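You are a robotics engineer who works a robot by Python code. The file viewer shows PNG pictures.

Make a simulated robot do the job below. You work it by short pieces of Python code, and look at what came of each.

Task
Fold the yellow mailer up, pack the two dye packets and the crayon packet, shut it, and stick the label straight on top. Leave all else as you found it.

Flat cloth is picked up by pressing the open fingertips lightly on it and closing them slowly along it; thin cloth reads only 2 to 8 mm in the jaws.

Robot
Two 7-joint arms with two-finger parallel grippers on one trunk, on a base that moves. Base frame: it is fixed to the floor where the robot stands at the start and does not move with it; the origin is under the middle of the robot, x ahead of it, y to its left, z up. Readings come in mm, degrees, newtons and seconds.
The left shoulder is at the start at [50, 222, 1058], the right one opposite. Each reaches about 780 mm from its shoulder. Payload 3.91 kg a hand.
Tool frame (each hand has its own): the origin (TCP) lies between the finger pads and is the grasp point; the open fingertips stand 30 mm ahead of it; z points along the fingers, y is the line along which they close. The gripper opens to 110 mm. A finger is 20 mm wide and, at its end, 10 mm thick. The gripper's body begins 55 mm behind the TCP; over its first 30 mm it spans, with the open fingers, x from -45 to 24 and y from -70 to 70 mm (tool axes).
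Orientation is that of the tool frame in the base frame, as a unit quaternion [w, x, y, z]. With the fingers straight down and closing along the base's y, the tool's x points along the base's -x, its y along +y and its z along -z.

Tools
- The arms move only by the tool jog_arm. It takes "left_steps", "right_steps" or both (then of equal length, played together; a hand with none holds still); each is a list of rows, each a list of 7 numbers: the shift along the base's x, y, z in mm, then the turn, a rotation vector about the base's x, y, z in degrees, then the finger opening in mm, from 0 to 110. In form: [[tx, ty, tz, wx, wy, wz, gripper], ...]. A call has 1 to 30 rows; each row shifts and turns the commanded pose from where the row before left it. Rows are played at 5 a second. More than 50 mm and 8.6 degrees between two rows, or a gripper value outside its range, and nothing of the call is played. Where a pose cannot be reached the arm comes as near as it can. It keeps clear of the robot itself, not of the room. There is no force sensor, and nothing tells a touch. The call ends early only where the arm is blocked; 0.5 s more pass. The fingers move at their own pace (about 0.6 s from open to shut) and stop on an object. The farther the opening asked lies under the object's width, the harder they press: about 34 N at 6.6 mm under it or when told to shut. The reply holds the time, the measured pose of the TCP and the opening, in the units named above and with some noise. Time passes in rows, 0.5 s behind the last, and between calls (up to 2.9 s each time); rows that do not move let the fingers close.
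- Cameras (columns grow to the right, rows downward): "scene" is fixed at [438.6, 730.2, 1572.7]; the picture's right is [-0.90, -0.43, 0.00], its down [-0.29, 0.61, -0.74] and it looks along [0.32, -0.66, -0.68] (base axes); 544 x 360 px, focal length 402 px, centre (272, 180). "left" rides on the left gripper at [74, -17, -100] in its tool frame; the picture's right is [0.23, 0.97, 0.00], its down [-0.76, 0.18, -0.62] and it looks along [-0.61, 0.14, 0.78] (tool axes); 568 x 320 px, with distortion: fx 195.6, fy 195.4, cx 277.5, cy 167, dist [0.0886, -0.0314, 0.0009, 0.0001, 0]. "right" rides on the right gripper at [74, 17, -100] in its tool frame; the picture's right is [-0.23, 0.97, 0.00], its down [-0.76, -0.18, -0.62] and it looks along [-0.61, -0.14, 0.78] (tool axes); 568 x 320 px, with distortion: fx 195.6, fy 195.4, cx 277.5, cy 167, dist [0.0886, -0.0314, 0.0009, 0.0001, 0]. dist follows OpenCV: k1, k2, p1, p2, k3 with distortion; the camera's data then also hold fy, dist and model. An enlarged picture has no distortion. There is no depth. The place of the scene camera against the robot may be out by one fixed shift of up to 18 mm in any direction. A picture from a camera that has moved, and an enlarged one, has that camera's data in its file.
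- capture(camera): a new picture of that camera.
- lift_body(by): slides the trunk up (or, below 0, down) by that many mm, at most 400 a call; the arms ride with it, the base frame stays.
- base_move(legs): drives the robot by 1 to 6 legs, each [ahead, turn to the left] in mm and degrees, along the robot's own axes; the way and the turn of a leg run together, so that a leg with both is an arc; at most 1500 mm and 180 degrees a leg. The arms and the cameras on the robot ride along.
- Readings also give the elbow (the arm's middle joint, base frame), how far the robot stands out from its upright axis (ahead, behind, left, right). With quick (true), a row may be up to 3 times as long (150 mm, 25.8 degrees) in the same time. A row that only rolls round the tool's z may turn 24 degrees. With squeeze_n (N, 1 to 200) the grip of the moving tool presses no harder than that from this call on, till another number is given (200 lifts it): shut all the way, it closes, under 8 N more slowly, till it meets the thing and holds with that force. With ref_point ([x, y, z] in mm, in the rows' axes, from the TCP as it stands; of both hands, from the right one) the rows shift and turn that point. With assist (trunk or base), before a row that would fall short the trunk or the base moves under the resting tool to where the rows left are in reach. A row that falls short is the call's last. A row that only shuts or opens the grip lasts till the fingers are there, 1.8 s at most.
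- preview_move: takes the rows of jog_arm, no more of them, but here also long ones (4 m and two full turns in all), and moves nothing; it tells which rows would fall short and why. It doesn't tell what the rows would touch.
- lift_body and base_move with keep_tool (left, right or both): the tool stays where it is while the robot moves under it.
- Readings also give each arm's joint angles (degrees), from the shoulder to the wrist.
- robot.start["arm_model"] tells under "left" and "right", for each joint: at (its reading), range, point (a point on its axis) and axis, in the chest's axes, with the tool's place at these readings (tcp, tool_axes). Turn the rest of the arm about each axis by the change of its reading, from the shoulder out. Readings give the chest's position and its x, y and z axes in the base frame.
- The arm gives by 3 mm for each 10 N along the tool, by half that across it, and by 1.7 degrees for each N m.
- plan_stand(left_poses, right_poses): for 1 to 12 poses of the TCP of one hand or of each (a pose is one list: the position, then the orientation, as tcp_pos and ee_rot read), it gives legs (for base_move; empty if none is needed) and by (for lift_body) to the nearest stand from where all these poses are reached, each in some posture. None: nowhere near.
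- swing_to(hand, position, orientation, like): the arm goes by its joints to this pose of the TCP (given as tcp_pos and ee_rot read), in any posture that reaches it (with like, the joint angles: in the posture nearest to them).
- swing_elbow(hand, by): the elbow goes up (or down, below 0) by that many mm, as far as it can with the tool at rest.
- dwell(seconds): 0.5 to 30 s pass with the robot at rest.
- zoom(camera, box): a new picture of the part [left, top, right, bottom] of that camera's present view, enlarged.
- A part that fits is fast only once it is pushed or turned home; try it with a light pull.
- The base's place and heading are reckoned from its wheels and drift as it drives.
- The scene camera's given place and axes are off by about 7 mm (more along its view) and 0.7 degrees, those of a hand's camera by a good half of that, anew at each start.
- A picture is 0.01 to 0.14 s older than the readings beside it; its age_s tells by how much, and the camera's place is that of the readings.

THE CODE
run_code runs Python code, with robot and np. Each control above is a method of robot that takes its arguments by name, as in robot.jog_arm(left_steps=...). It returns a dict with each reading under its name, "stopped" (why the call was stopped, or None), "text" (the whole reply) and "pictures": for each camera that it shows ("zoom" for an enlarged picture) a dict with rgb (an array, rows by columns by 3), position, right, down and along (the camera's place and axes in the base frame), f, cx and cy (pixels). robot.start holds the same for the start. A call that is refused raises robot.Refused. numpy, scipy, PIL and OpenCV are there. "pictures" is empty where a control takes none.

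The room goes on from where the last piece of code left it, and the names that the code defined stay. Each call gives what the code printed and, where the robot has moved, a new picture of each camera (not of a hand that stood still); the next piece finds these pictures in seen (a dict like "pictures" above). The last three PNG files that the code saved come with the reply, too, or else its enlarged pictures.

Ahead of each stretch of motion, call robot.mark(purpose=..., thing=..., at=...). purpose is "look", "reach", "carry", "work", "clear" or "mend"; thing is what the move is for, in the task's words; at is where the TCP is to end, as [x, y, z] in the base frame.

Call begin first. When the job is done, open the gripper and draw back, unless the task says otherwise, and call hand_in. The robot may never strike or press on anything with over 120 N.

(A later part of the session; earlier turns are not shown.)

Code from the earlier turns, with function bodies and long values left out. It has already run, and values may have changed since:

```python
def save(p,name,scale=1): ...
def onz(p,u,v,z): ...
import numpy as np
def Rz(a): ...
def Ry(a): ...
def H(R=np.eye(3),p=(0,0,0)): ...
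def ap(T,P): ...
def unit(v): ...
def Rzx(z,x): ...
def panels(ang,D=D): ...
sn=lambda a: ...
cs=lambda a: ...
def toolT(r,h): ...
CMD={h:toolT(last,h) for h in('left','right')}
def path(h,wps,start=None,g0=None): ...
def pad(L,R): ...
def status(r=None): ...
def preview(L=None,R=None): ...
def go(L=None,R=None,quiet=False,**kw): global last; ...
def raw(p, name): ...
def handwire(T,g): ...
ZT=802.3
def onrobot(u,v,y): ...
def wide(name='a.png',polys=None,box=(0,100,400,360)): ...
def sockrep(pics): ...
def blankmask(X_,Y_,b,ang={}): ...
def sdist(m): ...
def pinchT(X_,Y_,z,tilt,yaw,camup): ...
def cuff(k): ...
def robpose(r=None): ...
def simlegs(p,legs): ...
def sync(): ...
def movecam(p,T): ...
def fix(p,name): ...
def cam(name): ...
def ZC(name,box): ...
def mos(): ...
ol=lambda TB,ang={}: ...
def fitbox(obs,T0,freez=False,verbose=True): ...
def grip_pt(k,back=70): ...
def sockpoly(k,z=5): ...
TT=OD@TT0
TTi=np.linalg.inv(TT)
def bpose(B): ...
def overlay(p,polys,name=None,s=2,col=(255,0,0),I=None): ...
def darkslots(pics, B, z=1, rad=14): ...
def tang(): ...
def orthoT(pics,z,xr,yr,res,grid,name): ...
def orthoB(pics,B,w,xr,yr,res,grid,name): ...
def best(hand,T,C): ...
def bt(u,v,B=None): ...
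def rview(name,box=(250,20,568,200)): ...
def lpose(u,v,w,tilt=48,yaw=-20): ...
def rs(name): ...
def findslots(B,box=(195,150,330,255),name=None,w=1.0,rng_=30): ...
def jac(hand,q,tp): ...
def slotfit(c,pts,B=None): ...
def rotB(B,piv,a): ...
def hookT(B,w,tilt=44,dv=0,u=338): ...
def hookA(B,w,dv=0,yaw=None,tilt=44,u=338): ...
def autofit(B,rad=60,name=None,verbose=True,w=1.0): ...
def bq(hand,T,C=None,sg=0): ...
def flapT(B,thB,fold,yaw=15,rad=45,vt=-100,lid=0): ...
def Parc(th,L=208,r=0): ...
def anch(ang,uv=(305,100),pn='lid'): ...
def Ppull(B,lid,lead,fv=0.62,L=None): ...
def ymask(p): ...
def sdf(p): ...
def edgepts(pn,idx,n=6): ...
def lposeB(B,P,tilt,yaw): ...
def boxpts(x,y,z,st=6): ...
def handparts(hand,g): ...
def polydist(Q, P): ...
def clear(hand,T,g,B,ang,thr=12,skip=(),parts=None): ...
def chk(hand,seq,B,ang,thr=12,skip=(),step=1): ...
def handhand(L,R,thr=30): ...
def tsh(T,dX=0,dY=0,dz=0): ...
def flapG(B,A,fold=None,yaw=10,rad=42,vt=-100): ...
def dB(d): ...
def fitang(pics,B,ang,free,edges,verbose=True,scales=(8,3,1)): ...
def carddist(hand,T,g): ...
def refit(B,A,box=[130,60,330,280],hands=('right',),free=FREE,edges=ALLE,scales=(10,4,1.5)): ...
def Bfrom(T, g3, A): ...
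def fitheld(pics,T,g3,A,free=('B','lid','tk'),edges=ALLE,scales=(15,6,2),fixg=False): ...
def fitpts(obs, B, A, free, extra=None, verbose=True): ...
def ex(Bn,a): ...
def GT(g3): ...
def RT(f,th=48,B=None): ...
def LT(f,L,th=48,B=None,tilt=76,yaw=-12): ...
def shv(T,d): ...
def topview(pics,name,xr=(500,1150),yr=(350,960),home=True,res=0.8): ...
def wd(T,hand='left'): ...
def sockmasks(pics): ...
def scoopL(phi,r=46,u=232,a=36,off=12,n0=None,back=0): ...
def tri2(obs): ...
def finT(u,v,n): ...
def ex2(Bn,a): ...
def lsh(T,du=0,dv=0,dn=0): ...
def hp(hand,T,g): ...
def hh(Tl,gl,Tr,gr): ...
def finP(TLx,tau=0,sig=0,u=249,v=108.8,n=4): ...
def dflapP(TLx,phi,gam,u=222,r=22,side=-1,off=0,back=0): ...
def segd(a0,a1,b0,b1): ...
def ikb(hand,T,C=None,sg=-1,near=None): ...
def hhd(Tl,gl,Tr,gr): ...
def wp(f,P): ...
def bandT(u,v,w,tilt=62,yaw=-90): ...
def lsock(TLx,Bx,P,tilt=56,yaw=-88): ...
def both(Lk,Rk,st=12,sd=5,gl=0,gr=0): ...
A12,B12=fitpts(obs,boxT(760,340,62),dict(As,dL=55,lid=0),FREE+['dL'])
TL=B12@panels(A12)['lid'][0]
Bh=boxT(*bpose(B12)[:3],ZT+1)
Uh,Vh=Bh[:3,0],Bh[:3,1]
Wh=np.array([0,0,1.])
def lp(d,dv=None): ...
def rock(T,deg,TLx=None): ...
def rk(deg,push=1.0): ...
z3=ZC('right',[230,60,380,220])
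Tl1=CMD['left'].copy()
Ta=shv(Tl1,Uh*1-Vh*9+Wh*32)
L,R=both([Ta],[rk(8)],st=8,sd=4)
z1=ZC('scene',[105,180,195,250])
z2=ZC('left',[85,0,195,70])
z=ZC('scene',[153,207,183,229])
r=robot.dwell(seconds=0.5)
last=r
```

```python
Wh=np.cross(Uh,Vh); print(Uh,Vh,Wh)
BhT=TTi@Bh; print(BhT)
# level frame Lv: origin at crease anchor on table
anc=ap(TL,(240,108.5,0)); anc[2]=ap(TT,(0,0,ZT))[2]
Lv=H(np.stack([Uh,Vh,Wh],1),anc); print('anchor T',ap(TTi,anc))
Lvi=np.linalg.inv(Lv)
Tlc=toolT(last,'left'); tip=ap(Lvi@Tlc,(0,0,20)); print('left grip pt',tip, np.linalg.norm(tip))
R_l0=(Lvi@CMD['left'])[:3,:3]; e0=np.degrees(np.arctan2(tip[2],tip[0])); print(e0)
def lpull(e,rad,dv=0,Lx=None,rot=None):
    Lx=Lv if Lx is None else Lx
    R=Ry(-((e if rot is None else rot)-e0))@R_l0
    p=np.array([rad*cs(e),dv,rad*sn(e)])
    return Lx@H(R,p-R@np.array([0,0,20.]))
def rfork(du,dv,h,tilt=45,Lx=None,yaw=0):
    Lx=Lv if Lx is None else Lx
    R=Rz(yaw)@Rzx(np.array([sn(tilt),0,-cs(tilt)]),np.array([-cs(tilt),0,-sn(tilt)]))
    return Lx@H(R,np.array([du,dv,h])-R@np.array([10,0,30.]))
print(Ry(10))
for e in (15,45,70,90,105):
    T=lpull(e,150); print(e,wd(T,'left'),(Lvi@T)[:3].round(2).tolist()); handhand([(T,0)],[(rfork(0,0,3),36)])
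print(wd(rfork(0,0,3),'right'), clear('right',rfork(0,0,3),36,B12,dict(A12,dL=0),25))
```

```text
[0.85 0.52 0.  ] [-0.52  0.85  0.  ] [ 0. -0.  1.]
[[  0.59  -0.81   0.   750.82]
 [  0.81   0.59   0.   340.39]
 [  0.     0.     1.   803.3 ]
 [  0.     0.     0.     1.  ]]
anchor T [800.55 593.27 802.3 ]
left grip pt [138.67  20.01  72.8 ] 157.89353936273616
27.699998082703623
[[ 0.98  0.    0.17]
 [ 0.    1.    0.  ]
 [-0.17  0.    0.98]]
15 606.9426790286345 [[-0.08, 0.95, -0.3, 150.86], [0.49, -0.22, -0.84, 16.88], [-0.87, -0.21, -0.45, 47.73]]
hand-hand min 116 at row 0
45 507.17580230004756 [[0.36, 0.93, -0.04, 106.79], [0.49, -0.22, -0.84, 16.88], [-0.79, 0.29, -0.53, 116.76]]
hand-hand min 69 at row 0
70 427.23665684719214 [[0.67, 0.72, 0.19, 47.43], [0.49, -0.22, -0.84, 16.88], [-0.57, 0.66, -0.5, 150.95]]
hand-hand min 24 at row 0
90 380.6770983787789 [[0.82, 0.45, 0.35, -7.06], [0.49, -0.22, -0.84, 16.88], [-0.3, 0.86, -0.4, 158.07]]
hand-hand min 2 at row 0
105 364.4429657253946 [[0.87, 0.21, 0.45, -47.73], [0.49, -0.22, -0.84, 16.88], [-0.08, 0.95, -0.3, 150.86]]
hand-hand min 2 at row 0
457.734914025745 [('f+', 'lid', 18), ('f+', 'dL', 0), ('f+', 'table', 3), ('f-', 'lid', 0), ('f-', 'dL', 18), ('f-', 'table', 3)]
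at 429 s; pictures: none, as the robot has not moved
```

```python
Tls=lpull(52,150,dv=10,rot=45)
Tl_rel=shv(CMD['left'],-Uh*16)
Tr_rel=shv(rk(0,0),np.array([0,0,2.]))
Tr_up=shv(Tr_rel,-Uh*12+Wh*55)
Tr_pre=rfork(-62,0,95,tilt=35)
L=path('left',[(Tl_rel,0,8),(None,0,8),(None,0,8),(None,0,8),(Tls,0,12,5)])
R=path('right',[(Tr_rel,0,8,5),(None,40,8),(None,40,8),(Tr_up,40,18),(Tr_pre,36,15,7)])
print(len(L),len(R)); handhand(*pad(L,R)[:2]); preview(L,R)
robot.mark(purpose='mend',thing='blue sock caught in the mailer',at=[float(x) for x in Tr_pre[:3,3]])
r=go(L,R)
z1=ZC('scene',[105,170,215,250]); save(z1,'z1.png',2)
save(cam('right'),'r.png',2); save(cam('left'),'l.png',2)
```

```text
11 13
hand-hand min 63 at row 10
preview 13 rows: every row is in reach
>> left joints allow a turn about the tool's z of: [300.0, -140.0]
>> right joints allow a turn about the tool's z of: [40.0, -250.0]
left tcp [1028.9  317.9  929.9] err [-2.55 -0.74 -0.32] rot err [-0.53 -0.09 -0.08] grip 2.8 q [96.5, 31.1, -127.0, 76.1, 6.9, 13.1, 70.5]
right tcp [905.2 209.6 927.5] err [-0.55 -0.19  0.87] rot err [-0.13 -0.21 -0.14] grip 36.5 q [29.6, -3.0, -21.0, 103.4, 16.8, -97.1, -8.6]
t 432.3 chest [409.1, 302.9, 1155.4] stopped None
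at 432 s; pictures: scene, right, left, z1.png, r.png, l.png
```

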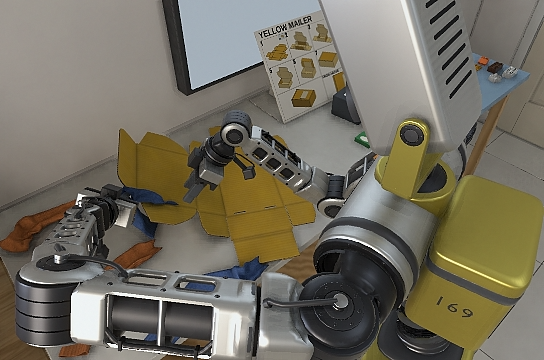

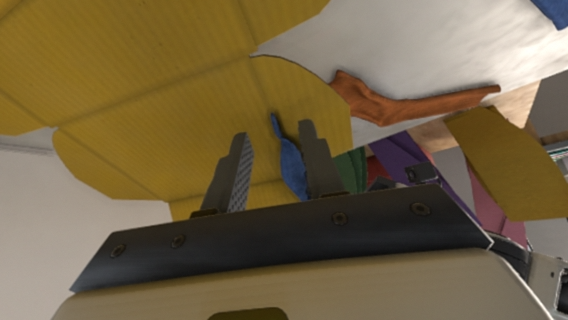

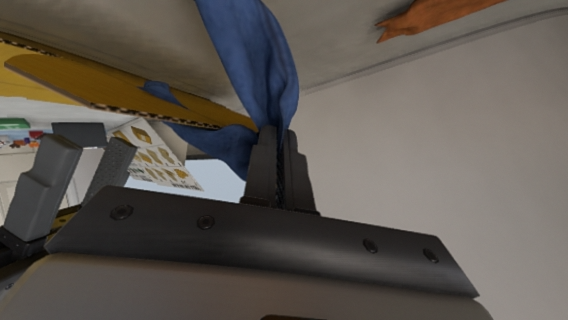

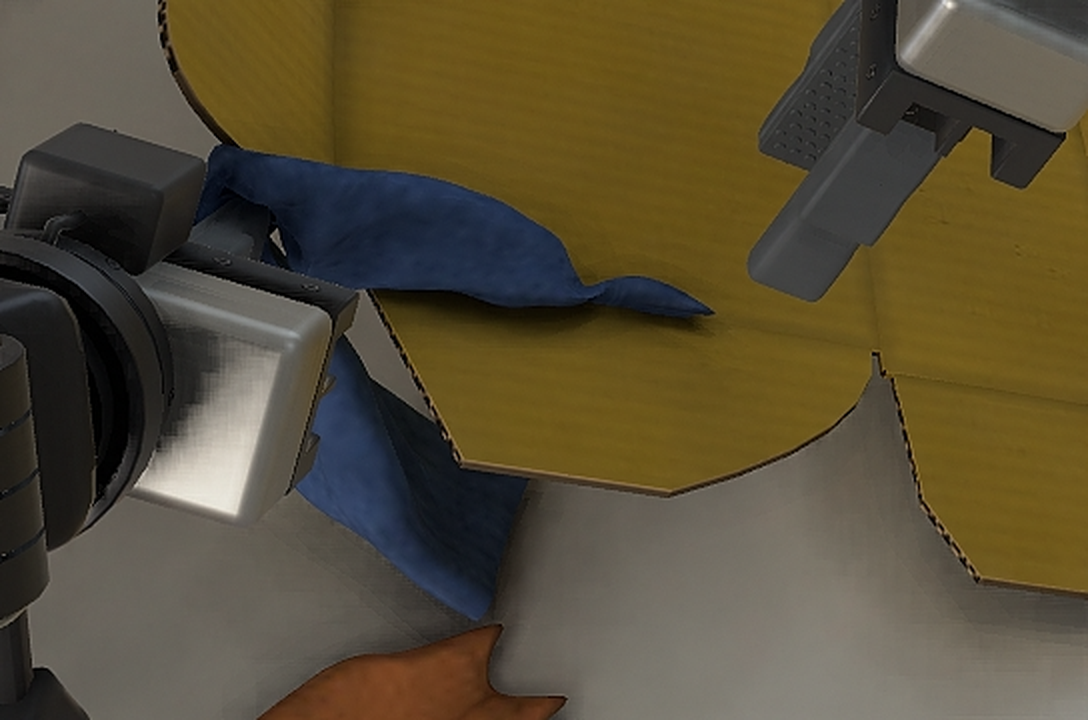

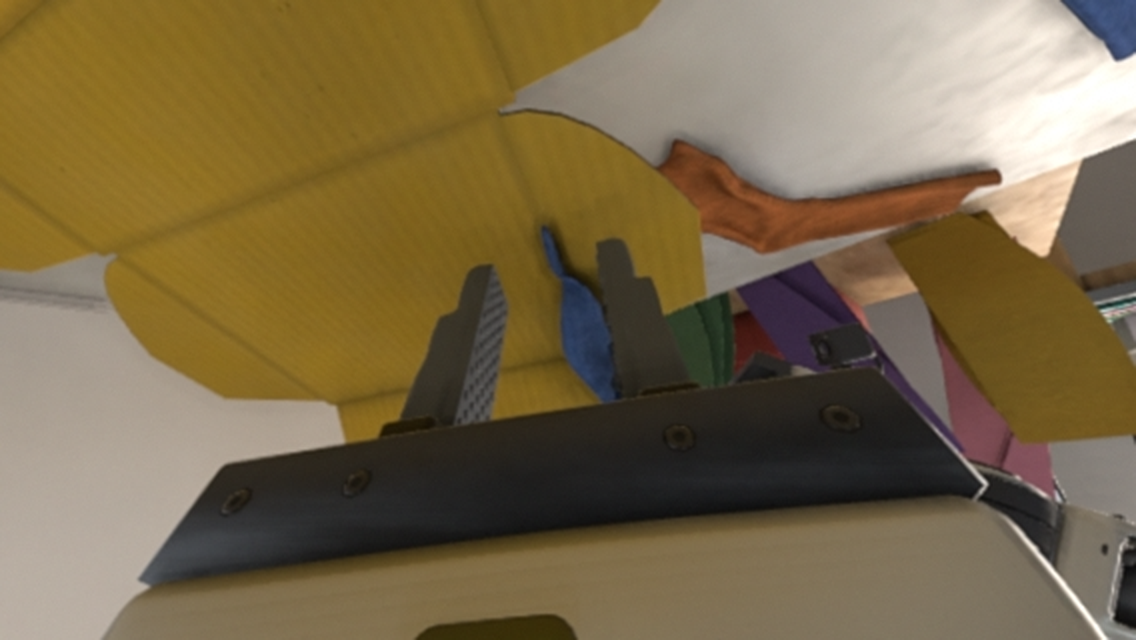

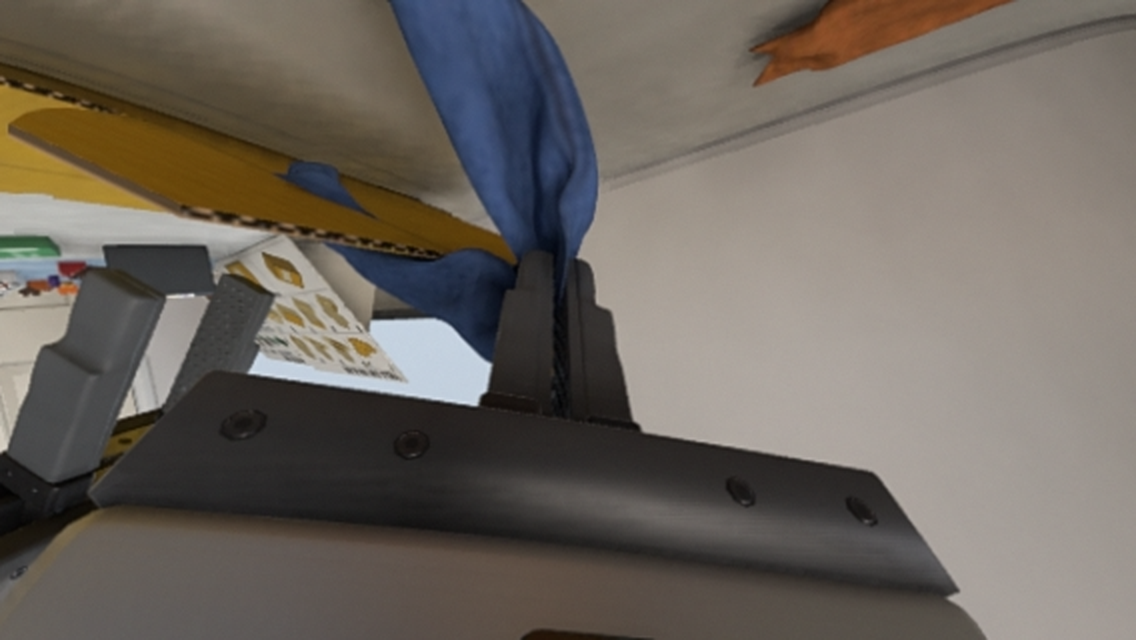

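```python
pr=cam('right'); z1=ZC('scene',[105,170,215,250]); ps=cam('scene')
save(z1,'z1.png',2); save(pr,'r.png',2)
obs=[(pr,(500,110),'lid',(155.5,108.5)),(pr,(112,253),'lid',(155.5,-108.5)),(pr,(700,212),'dL',(224,177)),(pr,(338,403),'lid',(305,-108.5)),
(z1,(462,464),'dL',(275.5,177)),(z1,(668,494),'dL',(224,177)),(z1,(877,352),'lid',(155.5,108.5)),(z1,(978,578),'eBL',(137,187.5)),
(ps,(635,441),'iL',(-71,280)),(ps,(596,513),'iL',(-71,280)),(ps,(482,533),'iL',(71,280))]
obs=obs[:8]+obs[9:]
A13,B13=fitpts(obs,Bh,dict(B=25,lid=3,dL=15,tk=36),['du','dv','db','B','lid','dL'])
print(bpose(B13))
overlay(ps,ol(B13,A13),'s.png'); overlay(z1,ol(B13,A13),'z1.png'); overlay(pr,ol(B13,A13),'r.png')
```

```text
{'du': 35.2, 'dv': -27.4, 'db': 8.3, 'B': 26.1, 'lid': 1.7, 'dL': 2.4} res [ 1. -3.  7. -2.  2.  1. -4. -0. -5. -1. -8. -1.  4.  1.  3. -2.  5. -4.  0.  1.]
[793.67 352.68  62.2  803.3 ]
at 432 s; pictures: s.png, z1.png, r.png
```

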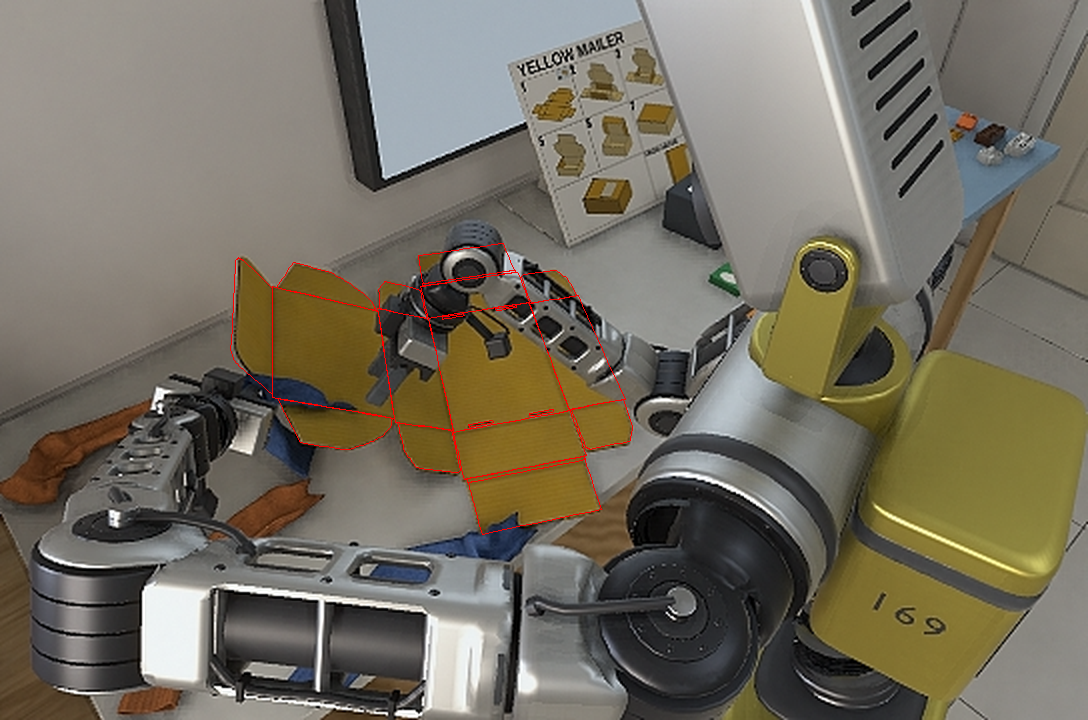

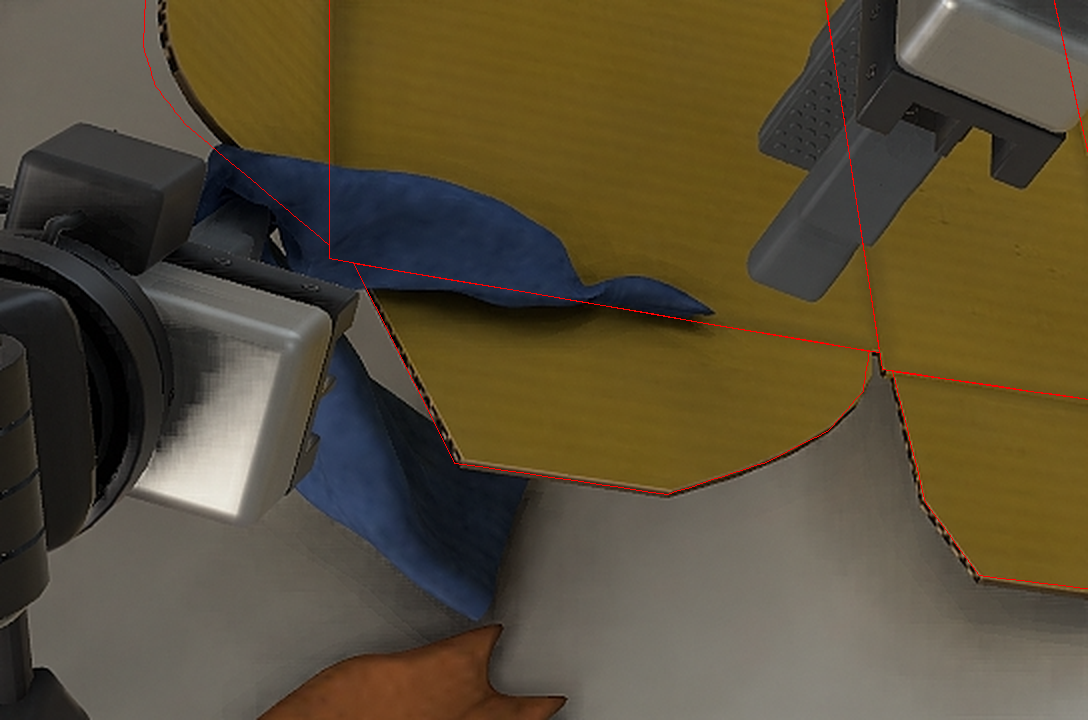

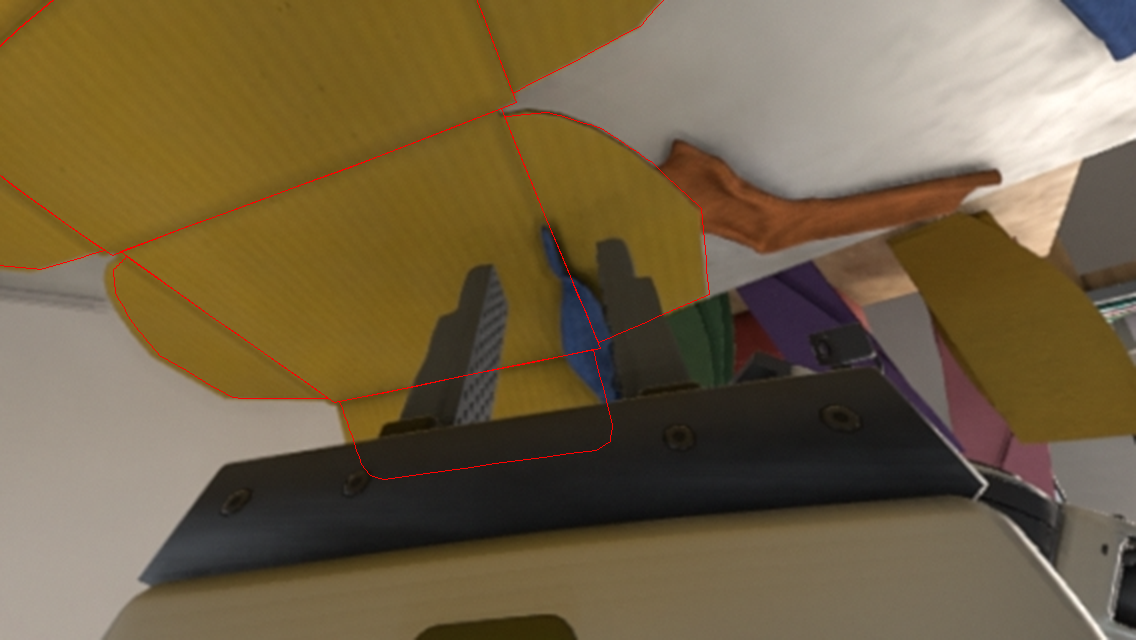

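```python
TL13=B13@panels(A13)['lid'][0]
Bh=B13.copy(); Uh=Bh[:3,0].copy(); Vh=Bh[:3,1].copy(); Wh=Bh[:3,2].copy()
Lv_old=Lv.copy()
R_l0_old=R_l0.copy()
anc=ap(Bh,(240,108.5,0)); anc[2]=ZT+(TT[2,3])
Lv=H(np.stack([Uh,Vh,Wh],1),anc); Lvi=np.linalg.inv(Lv); print('anchor T',ap(TTi,anc))
print('lid anchor now in Lv',ap(Lvi@TL13,(245,108.5,1)))
print('R now',(Lvi@CMD['right'])[:3], ap(Lvi@CMD['right'],(10,0,30)));print('L now',ap(Lvi@CMD['left'],(0,0,20)))
for e,rot in ((45,45),(70,45),(70,30),(80,30),(90,30),(90,45),(90,15),(100,15)):
    T=lpull(e,150,dv=12,rot=rot); print(e,rot,round(wd(T,'left')),end=' '); handhand([(T,0)],[(rfork(0,0,3,tilt=48),36)])
print(wd(rfork(0,0,3,48),'right'), clear('right',rfork(0,0,3,48),36,B13,dict(A13,B=0,lid=0),35))
```

```text
anchor T [809.65 615.58 802.3 ]
lid anchor now in Lv [-13.8    0.    78.16]
R now [[ -0.81   0.14   0.57 -94.25]
 [  0.12   0.99  -0.08   7.88]
 [ -0.57   0.    -0.82 125.31]] [-85.33   6.58  95.  ]
L now [ 68.85  -5.78 118.2 ]
45 45 485 hand-hand min 76 at row 0
70 45 440 hand-hand min 57 at row 0
70 30 460 hand-hand min 67 at row 0
80 30 442 hand-hand min 54 at row 0
90 30 425 hand-hand min 37 at row 0
90 45 407 hand-hand min 38 at row 0
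90 15 444 hand-hand min 37 at row 0
100 15 429 hand-hand min 18 at row 0
480.9287126703927 [('f+', 'lid', 18), ('f+', 'dL', 1), ('f+', 'table', 3), ('f-', 'lid', 2), ('f-', 'dL', 18), ('f-', 'table', 3), ('cam', 'base', 25), ('cam', 'B', 17), ('cam', 'eBL', 17), ('cam', 'oL', 24), ('cam', 'table', 18)]
at 432 s; pictures: none, as the robot has not moved
```

```python
for px in ((530,478),(485,618),(498,626),(565,700)):
    P=onz(z1,px[0]/2,px[1]/2,anc[2]+3); print(px,ap(Lvi,P).round(0),ap(TTi,P).round(0))
```

```text
(530, 478) [ 8. -8.  3.] [821. 619. 805.]
(485, 618) [22. 40.  3.] [785. 654. 805.]
(498, 626) [19. 43.  3.] [780. 653. 805.]
(565, 700) [ 3. 73.  3.] [746. 652. 805.]
at 432 s; pictures: none, as the robot has not moved
```

```python
def lat(p,rot=45,Lx=None):
    Lx=Lv if Lx is None else Lx
    R=Ry(-(rot-e0))@R_l0
    return Lx@H(R,np.array(p,float)-R@np.array([0,0,20.]))
L=path('left',[(lat((96,22,166)),0,16,4),(None,0,9),(None,0,9),(lat((110,14,128)),0,14,4),(lat((108,10,88)),0,14,4)])
R=path('right',[(rfork(-30,0,97,40),36,14,4),(rfork(-15,0,79,42),36,12,4),(rfork(-4,0,42,43),36,13,4),(rfork(2,0,4,43),36,13,4)])
print(len(L),len(R)); handhand(*pad(L,R)[:2]); preview(L,R)
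robot.mark(purpose='mend',thing='blue sock caught in the mailer',at=[float(x) for x in R[-1][0][:3,3]])
r=go(L,R)
z1=ZC('scene',[105,170,215,250]); save(z1,'z1.png',2)
save(cam('right'),'r.png',2); save(cam('left'),'l.png',2)
```

```text
12 12
hand-hand min 58 at row 11
preview 12 rows: every row is in reach
>> left joints allow a turn about the tool's z of: [300.0, -150.0]
>> right joints allow a turn about the tool's z of: [60.0, -290.0]
left tcp [1046.2  353.7  900.7] err [-3.13 -0.81  0.68] rot err [ 0.02 -0.21 -0.28] grip 2.8 q [91.3, 33.7, -124.5, 74.0, 7.2, 8.1, 69.3]
right tcp [974.  257.5 838.5] err [-0.58  0.47  4.42] rot err [ 0.43 -0.27 -0.17] grip 36.5 q [31.1, -6.1, -21.8, 75.8, 23.5, -66.7, -23.8]
t 435.8 chest [408.6, 301.7, 1154.8] stopped None
at 436 s; pictures: scene, right, left, z1.png, r.png, l.png
```

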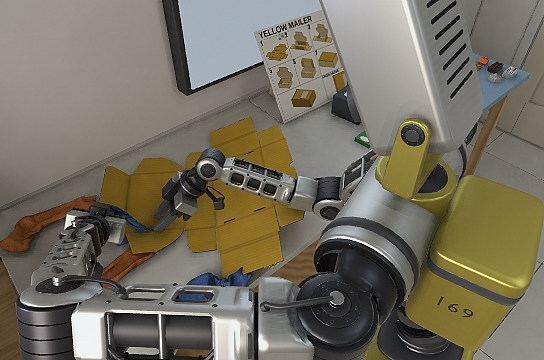

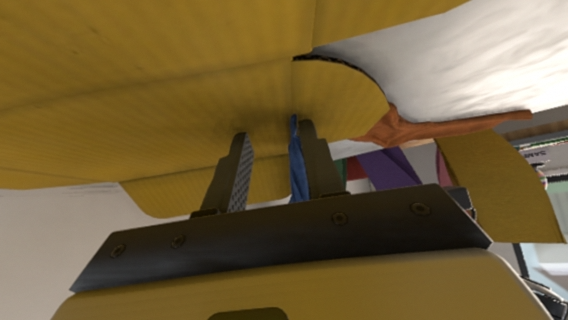

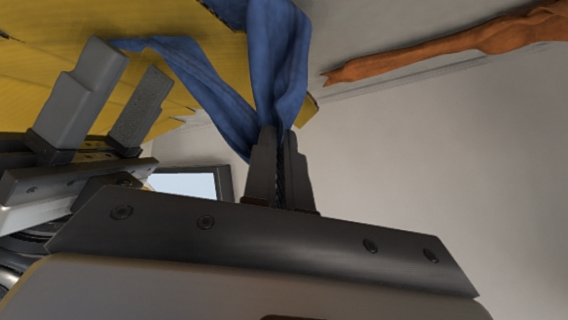

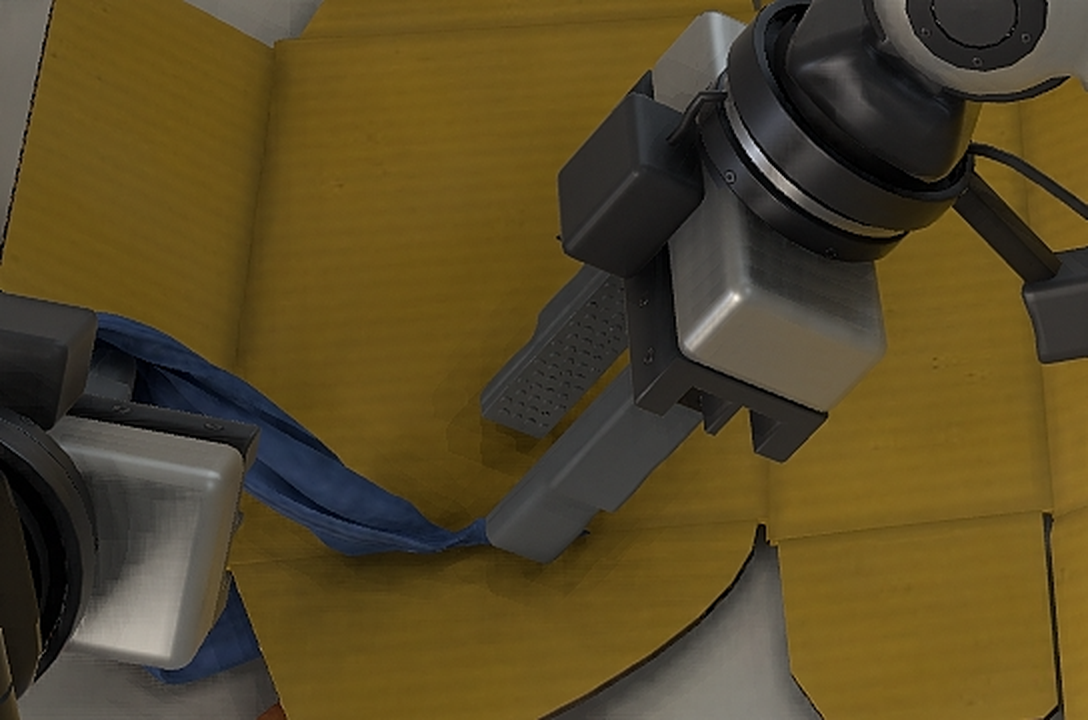

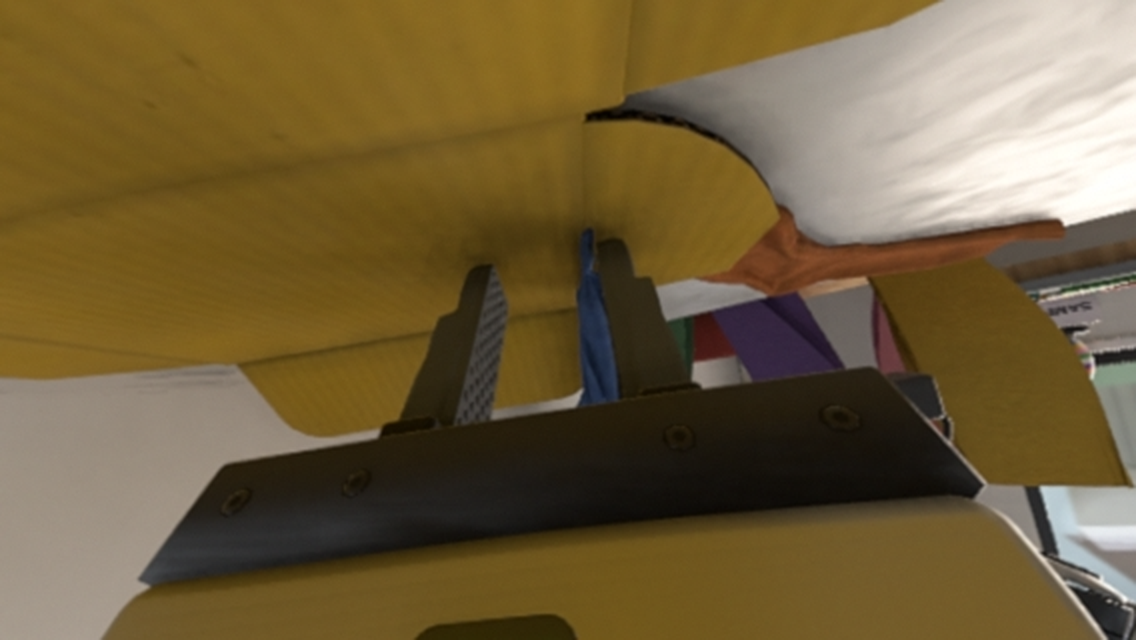

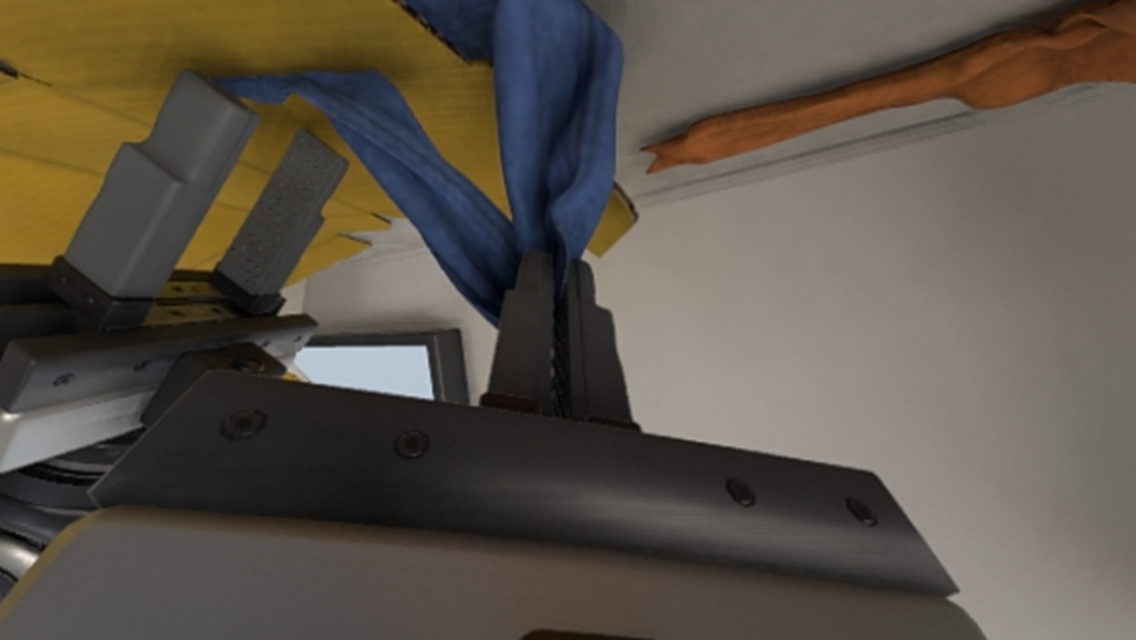

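```python
pr=cam('right'); pl=cam('left'); z1=ZC('scene',[105,170,215,250]); ps=cam('scene')
obs=[(pr,(587,118),'lid',(155.5,108.5)),(pr,(238,364),'lid',(305,-108.5)),(pl,(484,61),'lid',(303,108.5)),
(z1,(762,524),'lid',(155.5,108.5)),(z1,(230,567),'lid',(303,108.5)),(z1,(276,42),'lid',(305,-105)),(z1,(1047,515),'B',(77,116)),
(ps,(564,508),'iL',(-71,280)),(ps,(447,555),'iL',(71,280))]
A14,B14=fitpts(obs,Bh,dict(B=10,lid=3,dL=2,tk=36),['du','dv','db','dw','ry','rx','B','lid'])
print(bpose(B14))
TL14=B14@panels(A14)['lid'][0]
for k in (1,-1): print('tip in lid',ap(np.linalg.inv(TL14)@toolT(last,'right'),(10,k*23,30)))
print('left',ap(np.linalg.inv(TL14)@toolT(last,'left'),(0,0,20)))
print((TTi@TL14)[:3])
overlay(ps,ol(B14,A14),'s.png'); overlay(z1,ol(B14,A14),'z1.png'); overlay(pl,ol(B14,A14),'l.png')
```

```text
{'du': 31.3, 'dv': 35.6, 'db': -4.4, 'dw': 34.3, 'ry': 28.2, 'rx': 1.0, 'B': 31.5, 'lid': -0.1} res [  1.  -2.  -8.   1.  12.   1.   4.  -6. -20.   1.  -2.   3.   7.  -2.  -5.   4.   0.   9.]
[776.82 396.94  57.68 837.6 ]
tip in lid [212.17 112.94   2.24]
tip in lid [215.61  67.07   1.87]
left [319.96 108.52  76.51]
[[  0.53  -0.85  -0.03 772.03]
 [  0.84   0.53  -0.05 389.26]
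 [  0.06  -0.     1.   797.06]]
at 436 s; pictures: s.png, z1.png, l.png
```

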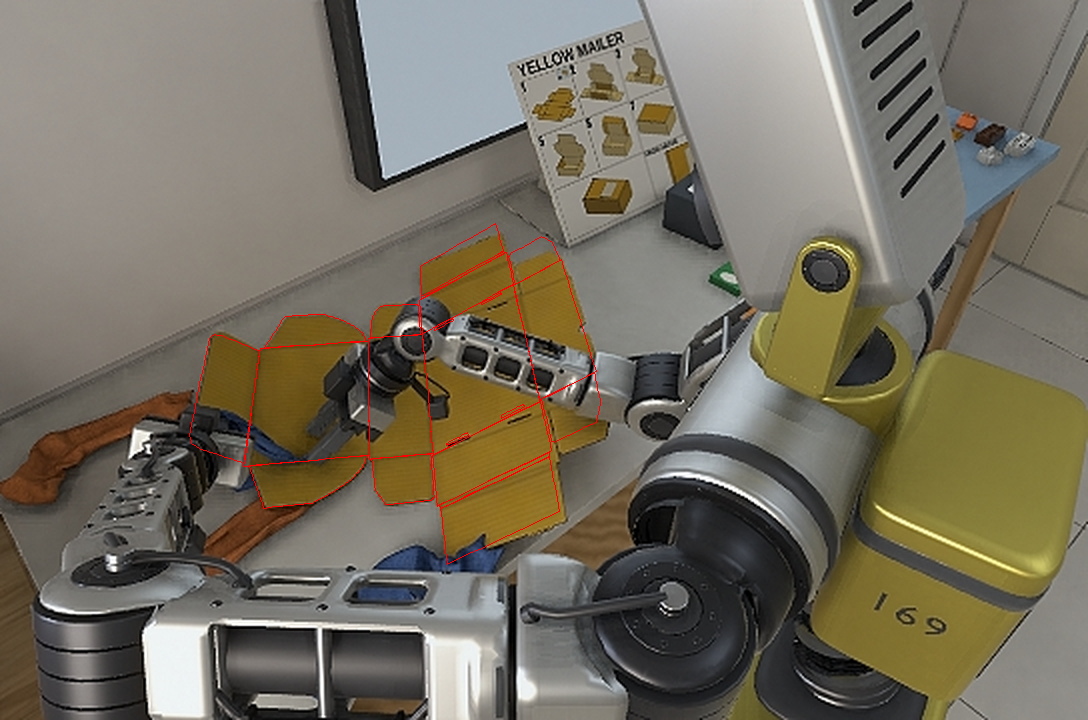

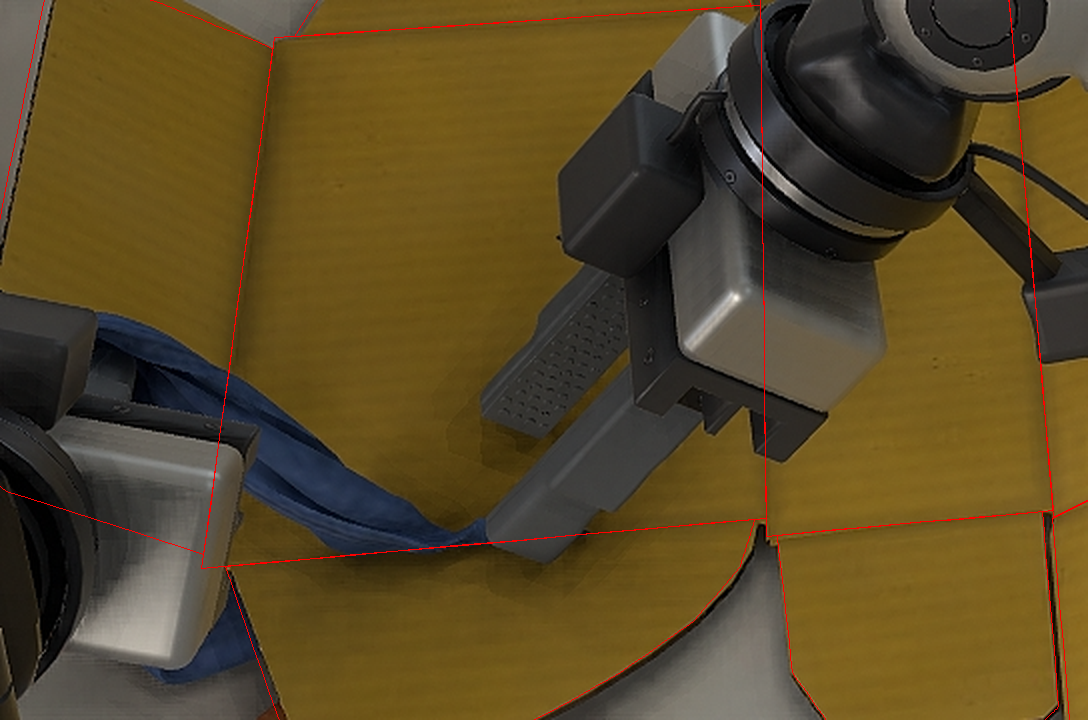

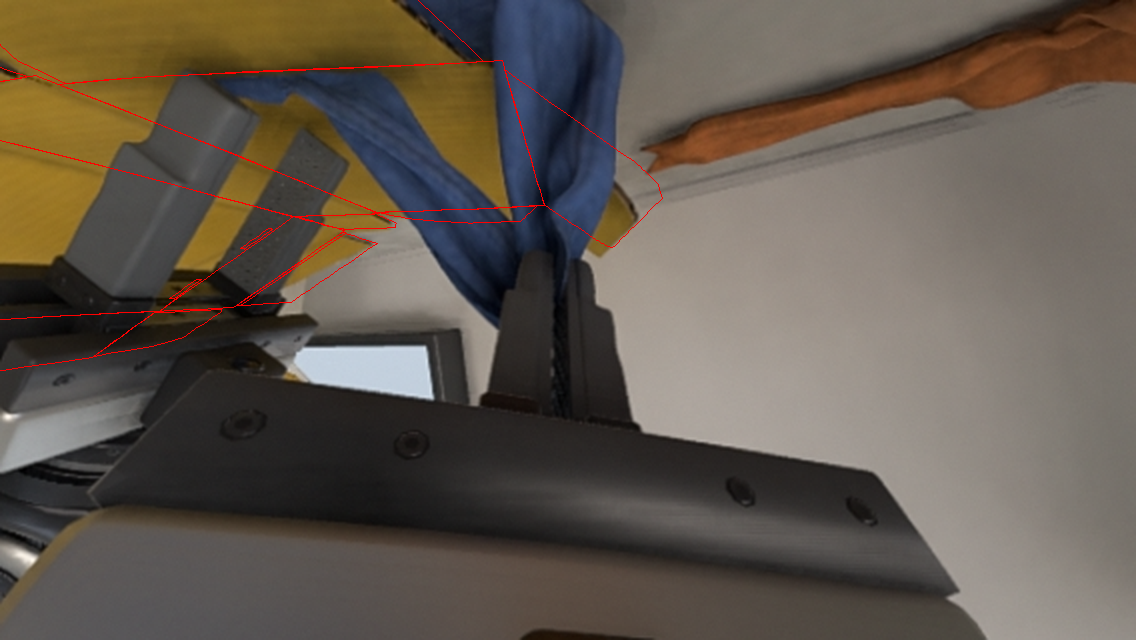

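```python
def setLv(TLx,u=255):
    global Lv,Lvi,Uh,Vh,Wh,anc
    Wh=np.array([0,0,1.]); Uh=unit(TLx[:3,0]*[1,1,0]); Vh=np.cross(Wh,Uh)
    anc=ap(TLx,(u,108.5,0)); anc[2]=ZT+TT[2,3]
    Lv=H(np.stack([Uh,Vh,Wh],1),anc); Lvi=np.linalg.inv(Lv)
setLv(TL14)
print(ap(Lvi@CMD['right'],(10,0,30)),ap(Lvi@CMD['left'],(0,0,20)))
R=path('right',[(rfork(-41,-16,20,43),38,10,4),(rfork(-38,1,20,44),40,10,4),(rfork(-1,1,22,46),40,12,4)])
L=path('left',[(lat((45,10,112),40),0,6,4),(lat((22,10,128),35),0,8,4)])
print(len(L),len(R)); handhand(*pad(L,R)[:2]); preview(L,R)
robot.mark(purpose='mend',thing='blue sock caught in the mailer',at=[float(x) for x in R[-1][0][:3,3]])
r=go(L,R)
z1=ZC('scene',[105,170,215,250]); save(z1,'z1.png',2)
save(cam('right'),'r.png',2); save(cam('left'),'l.png',2)
```

```text
[-41.19 -19.27   4.  ] [63.7  -1.02 88.  ]
10 8
hand-hand min 26 at row 7
preview 10 rows: every row is in reach
>> left joints allow a turn about the tool's z of: [300.0, -130.0]
>> right joints allow a turn about the tool's z of: [40.0, -290.0]
left tcp [1011.3  340.3  937.5] err [-0.24 -0.87 -2.23] rot err [ 0.12 -0.34 -0.11] grip 2.8 q [99.3, 35.9, -129.0, 81.4, 10.1, 15.1, 76.3]
right tcp [994.6 296.9 854.4] err [0.83 0.11 3.05] rot err [ 0.16 -0.14 -0.2 ] grip 40.4 q [34.1, -11.8, -23.4, 70.5, 16.2, -61.5, -16.4]
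t 438.3 chest [407.5, 301.1, 1155.9] stopped None
at 440 s; pictures: scene, right, left, z1.png, r.png, l.png
```

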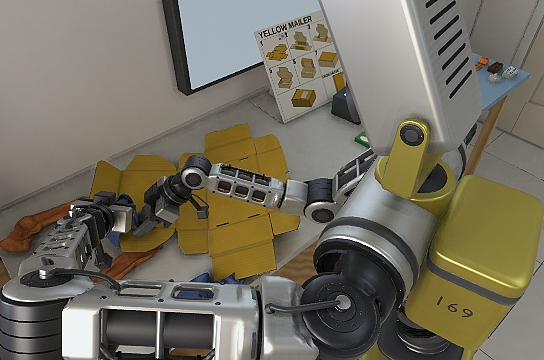

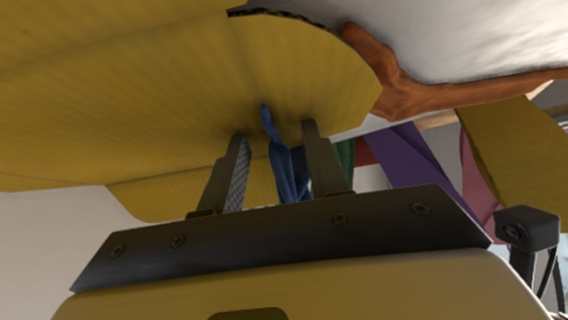

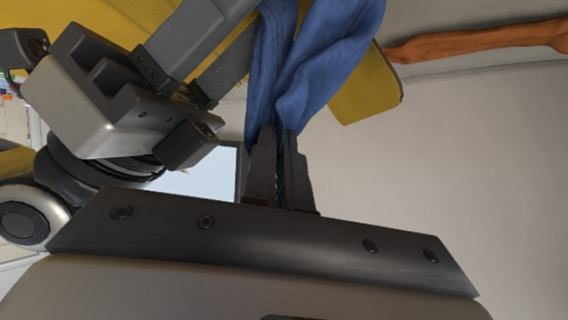

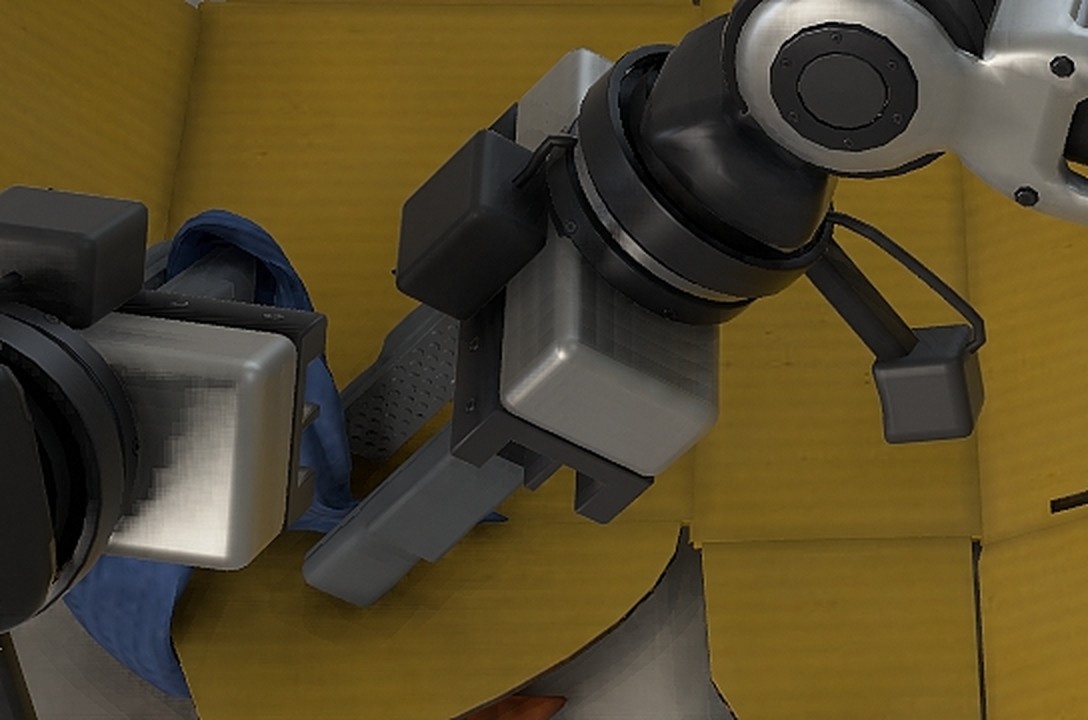

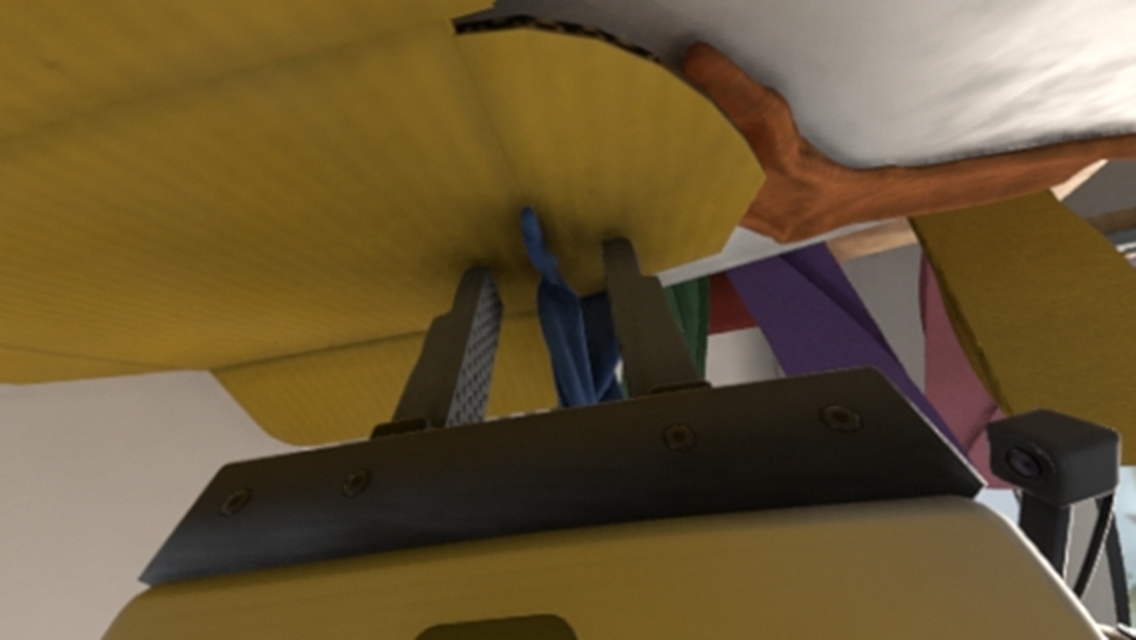

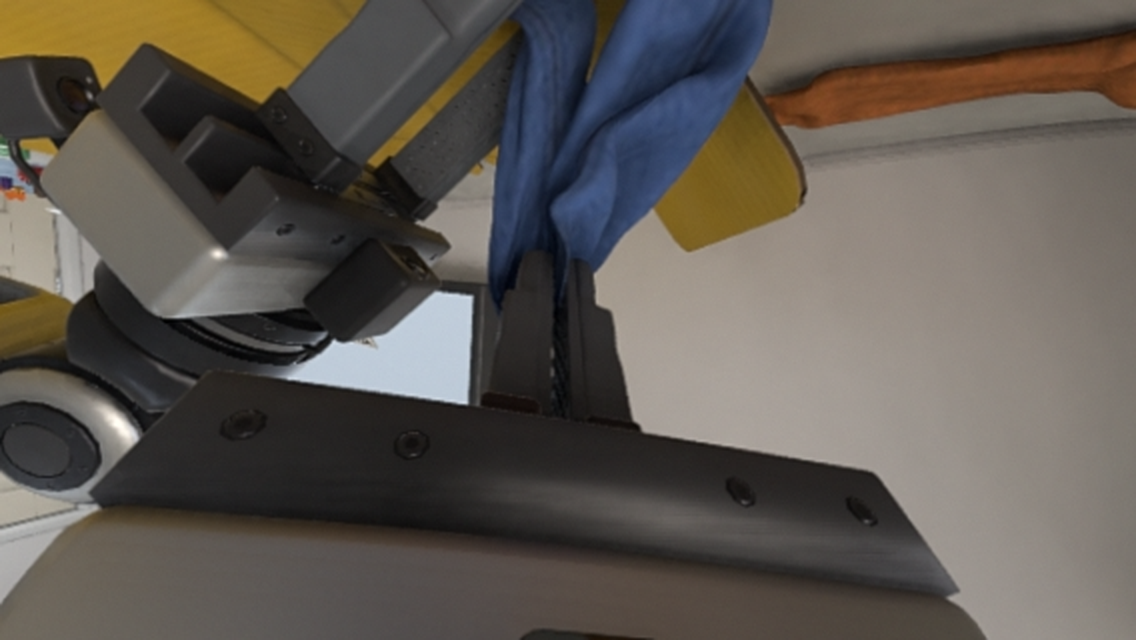

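```python
def force(h):
    T=toolT(last,h); e=T[:3,3]-CMD[h][:3,3]; et=T[:3,:3].T@e
    return T[:3,:3]@(et*np.array([6.67,6.67,3.33]))
robot.mark(purpose='mend',thing='blue sock caught in the mailer',at=[float(x) for x in lat((24,10,160),35)[:3,3]])
hz=128
for k in range(5):
    hz+=8 if k<2 else 5
    r=go(path('left',[(lat((24,10,hz),35),0,5,4)]),None,quiet=True)
    Fl,Fr=force('left'),force('right'); print(hz,'L',Lvi[:3,:3]@Fl,'R',Lvi[:3,:3]@Fr,last['left_gripper_width'],last['right_gripper_width'])
    if np.linalg.norm(Fl)>52 or np.linalg.norm(Fr)>78: break
z1=ZC('scene',[105,170,215,250]); save(z1,'z1.png',2)
save(cam('right'),'r.png',2); save(cam('left'),'l.png',2)
```

```text
>> left joints allow a turn about the tool's z of: [310.0, -120.0]
136 L [ -2.35  -0.02 -13.14] R [11.36 -0.82 25.25] 2.8 40.4
>> left joints allow a turn about the tool's z of: [310.0, -120.0]
144 L [ -8.16   5.38 -23.1 ] R [19.45 -2.82 39.85] 2.8 40.4
>> left joints allow a turn about the tool's z of: [310.0, -120.0]
149 L [ -7.95   2.95 -21.16] R [22.66  2.05 42.84] 2.8 40.4
>> left joints allow a turn about the tool's z of: [310.0, -120.0]
154 L [-10.73   0.48 -10.77] R [22.56  3.15 40.99] 2.8 40.4
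>> left joints allow a turn about the tool's z of: [310.0, -120.0]
159 L [-16.35   3.3  -18.22] R [24.8   2.4  55.49] 2.8 40.4
at 444 s; pictures: scene, right, left, z1.png, r.png, l.png
```

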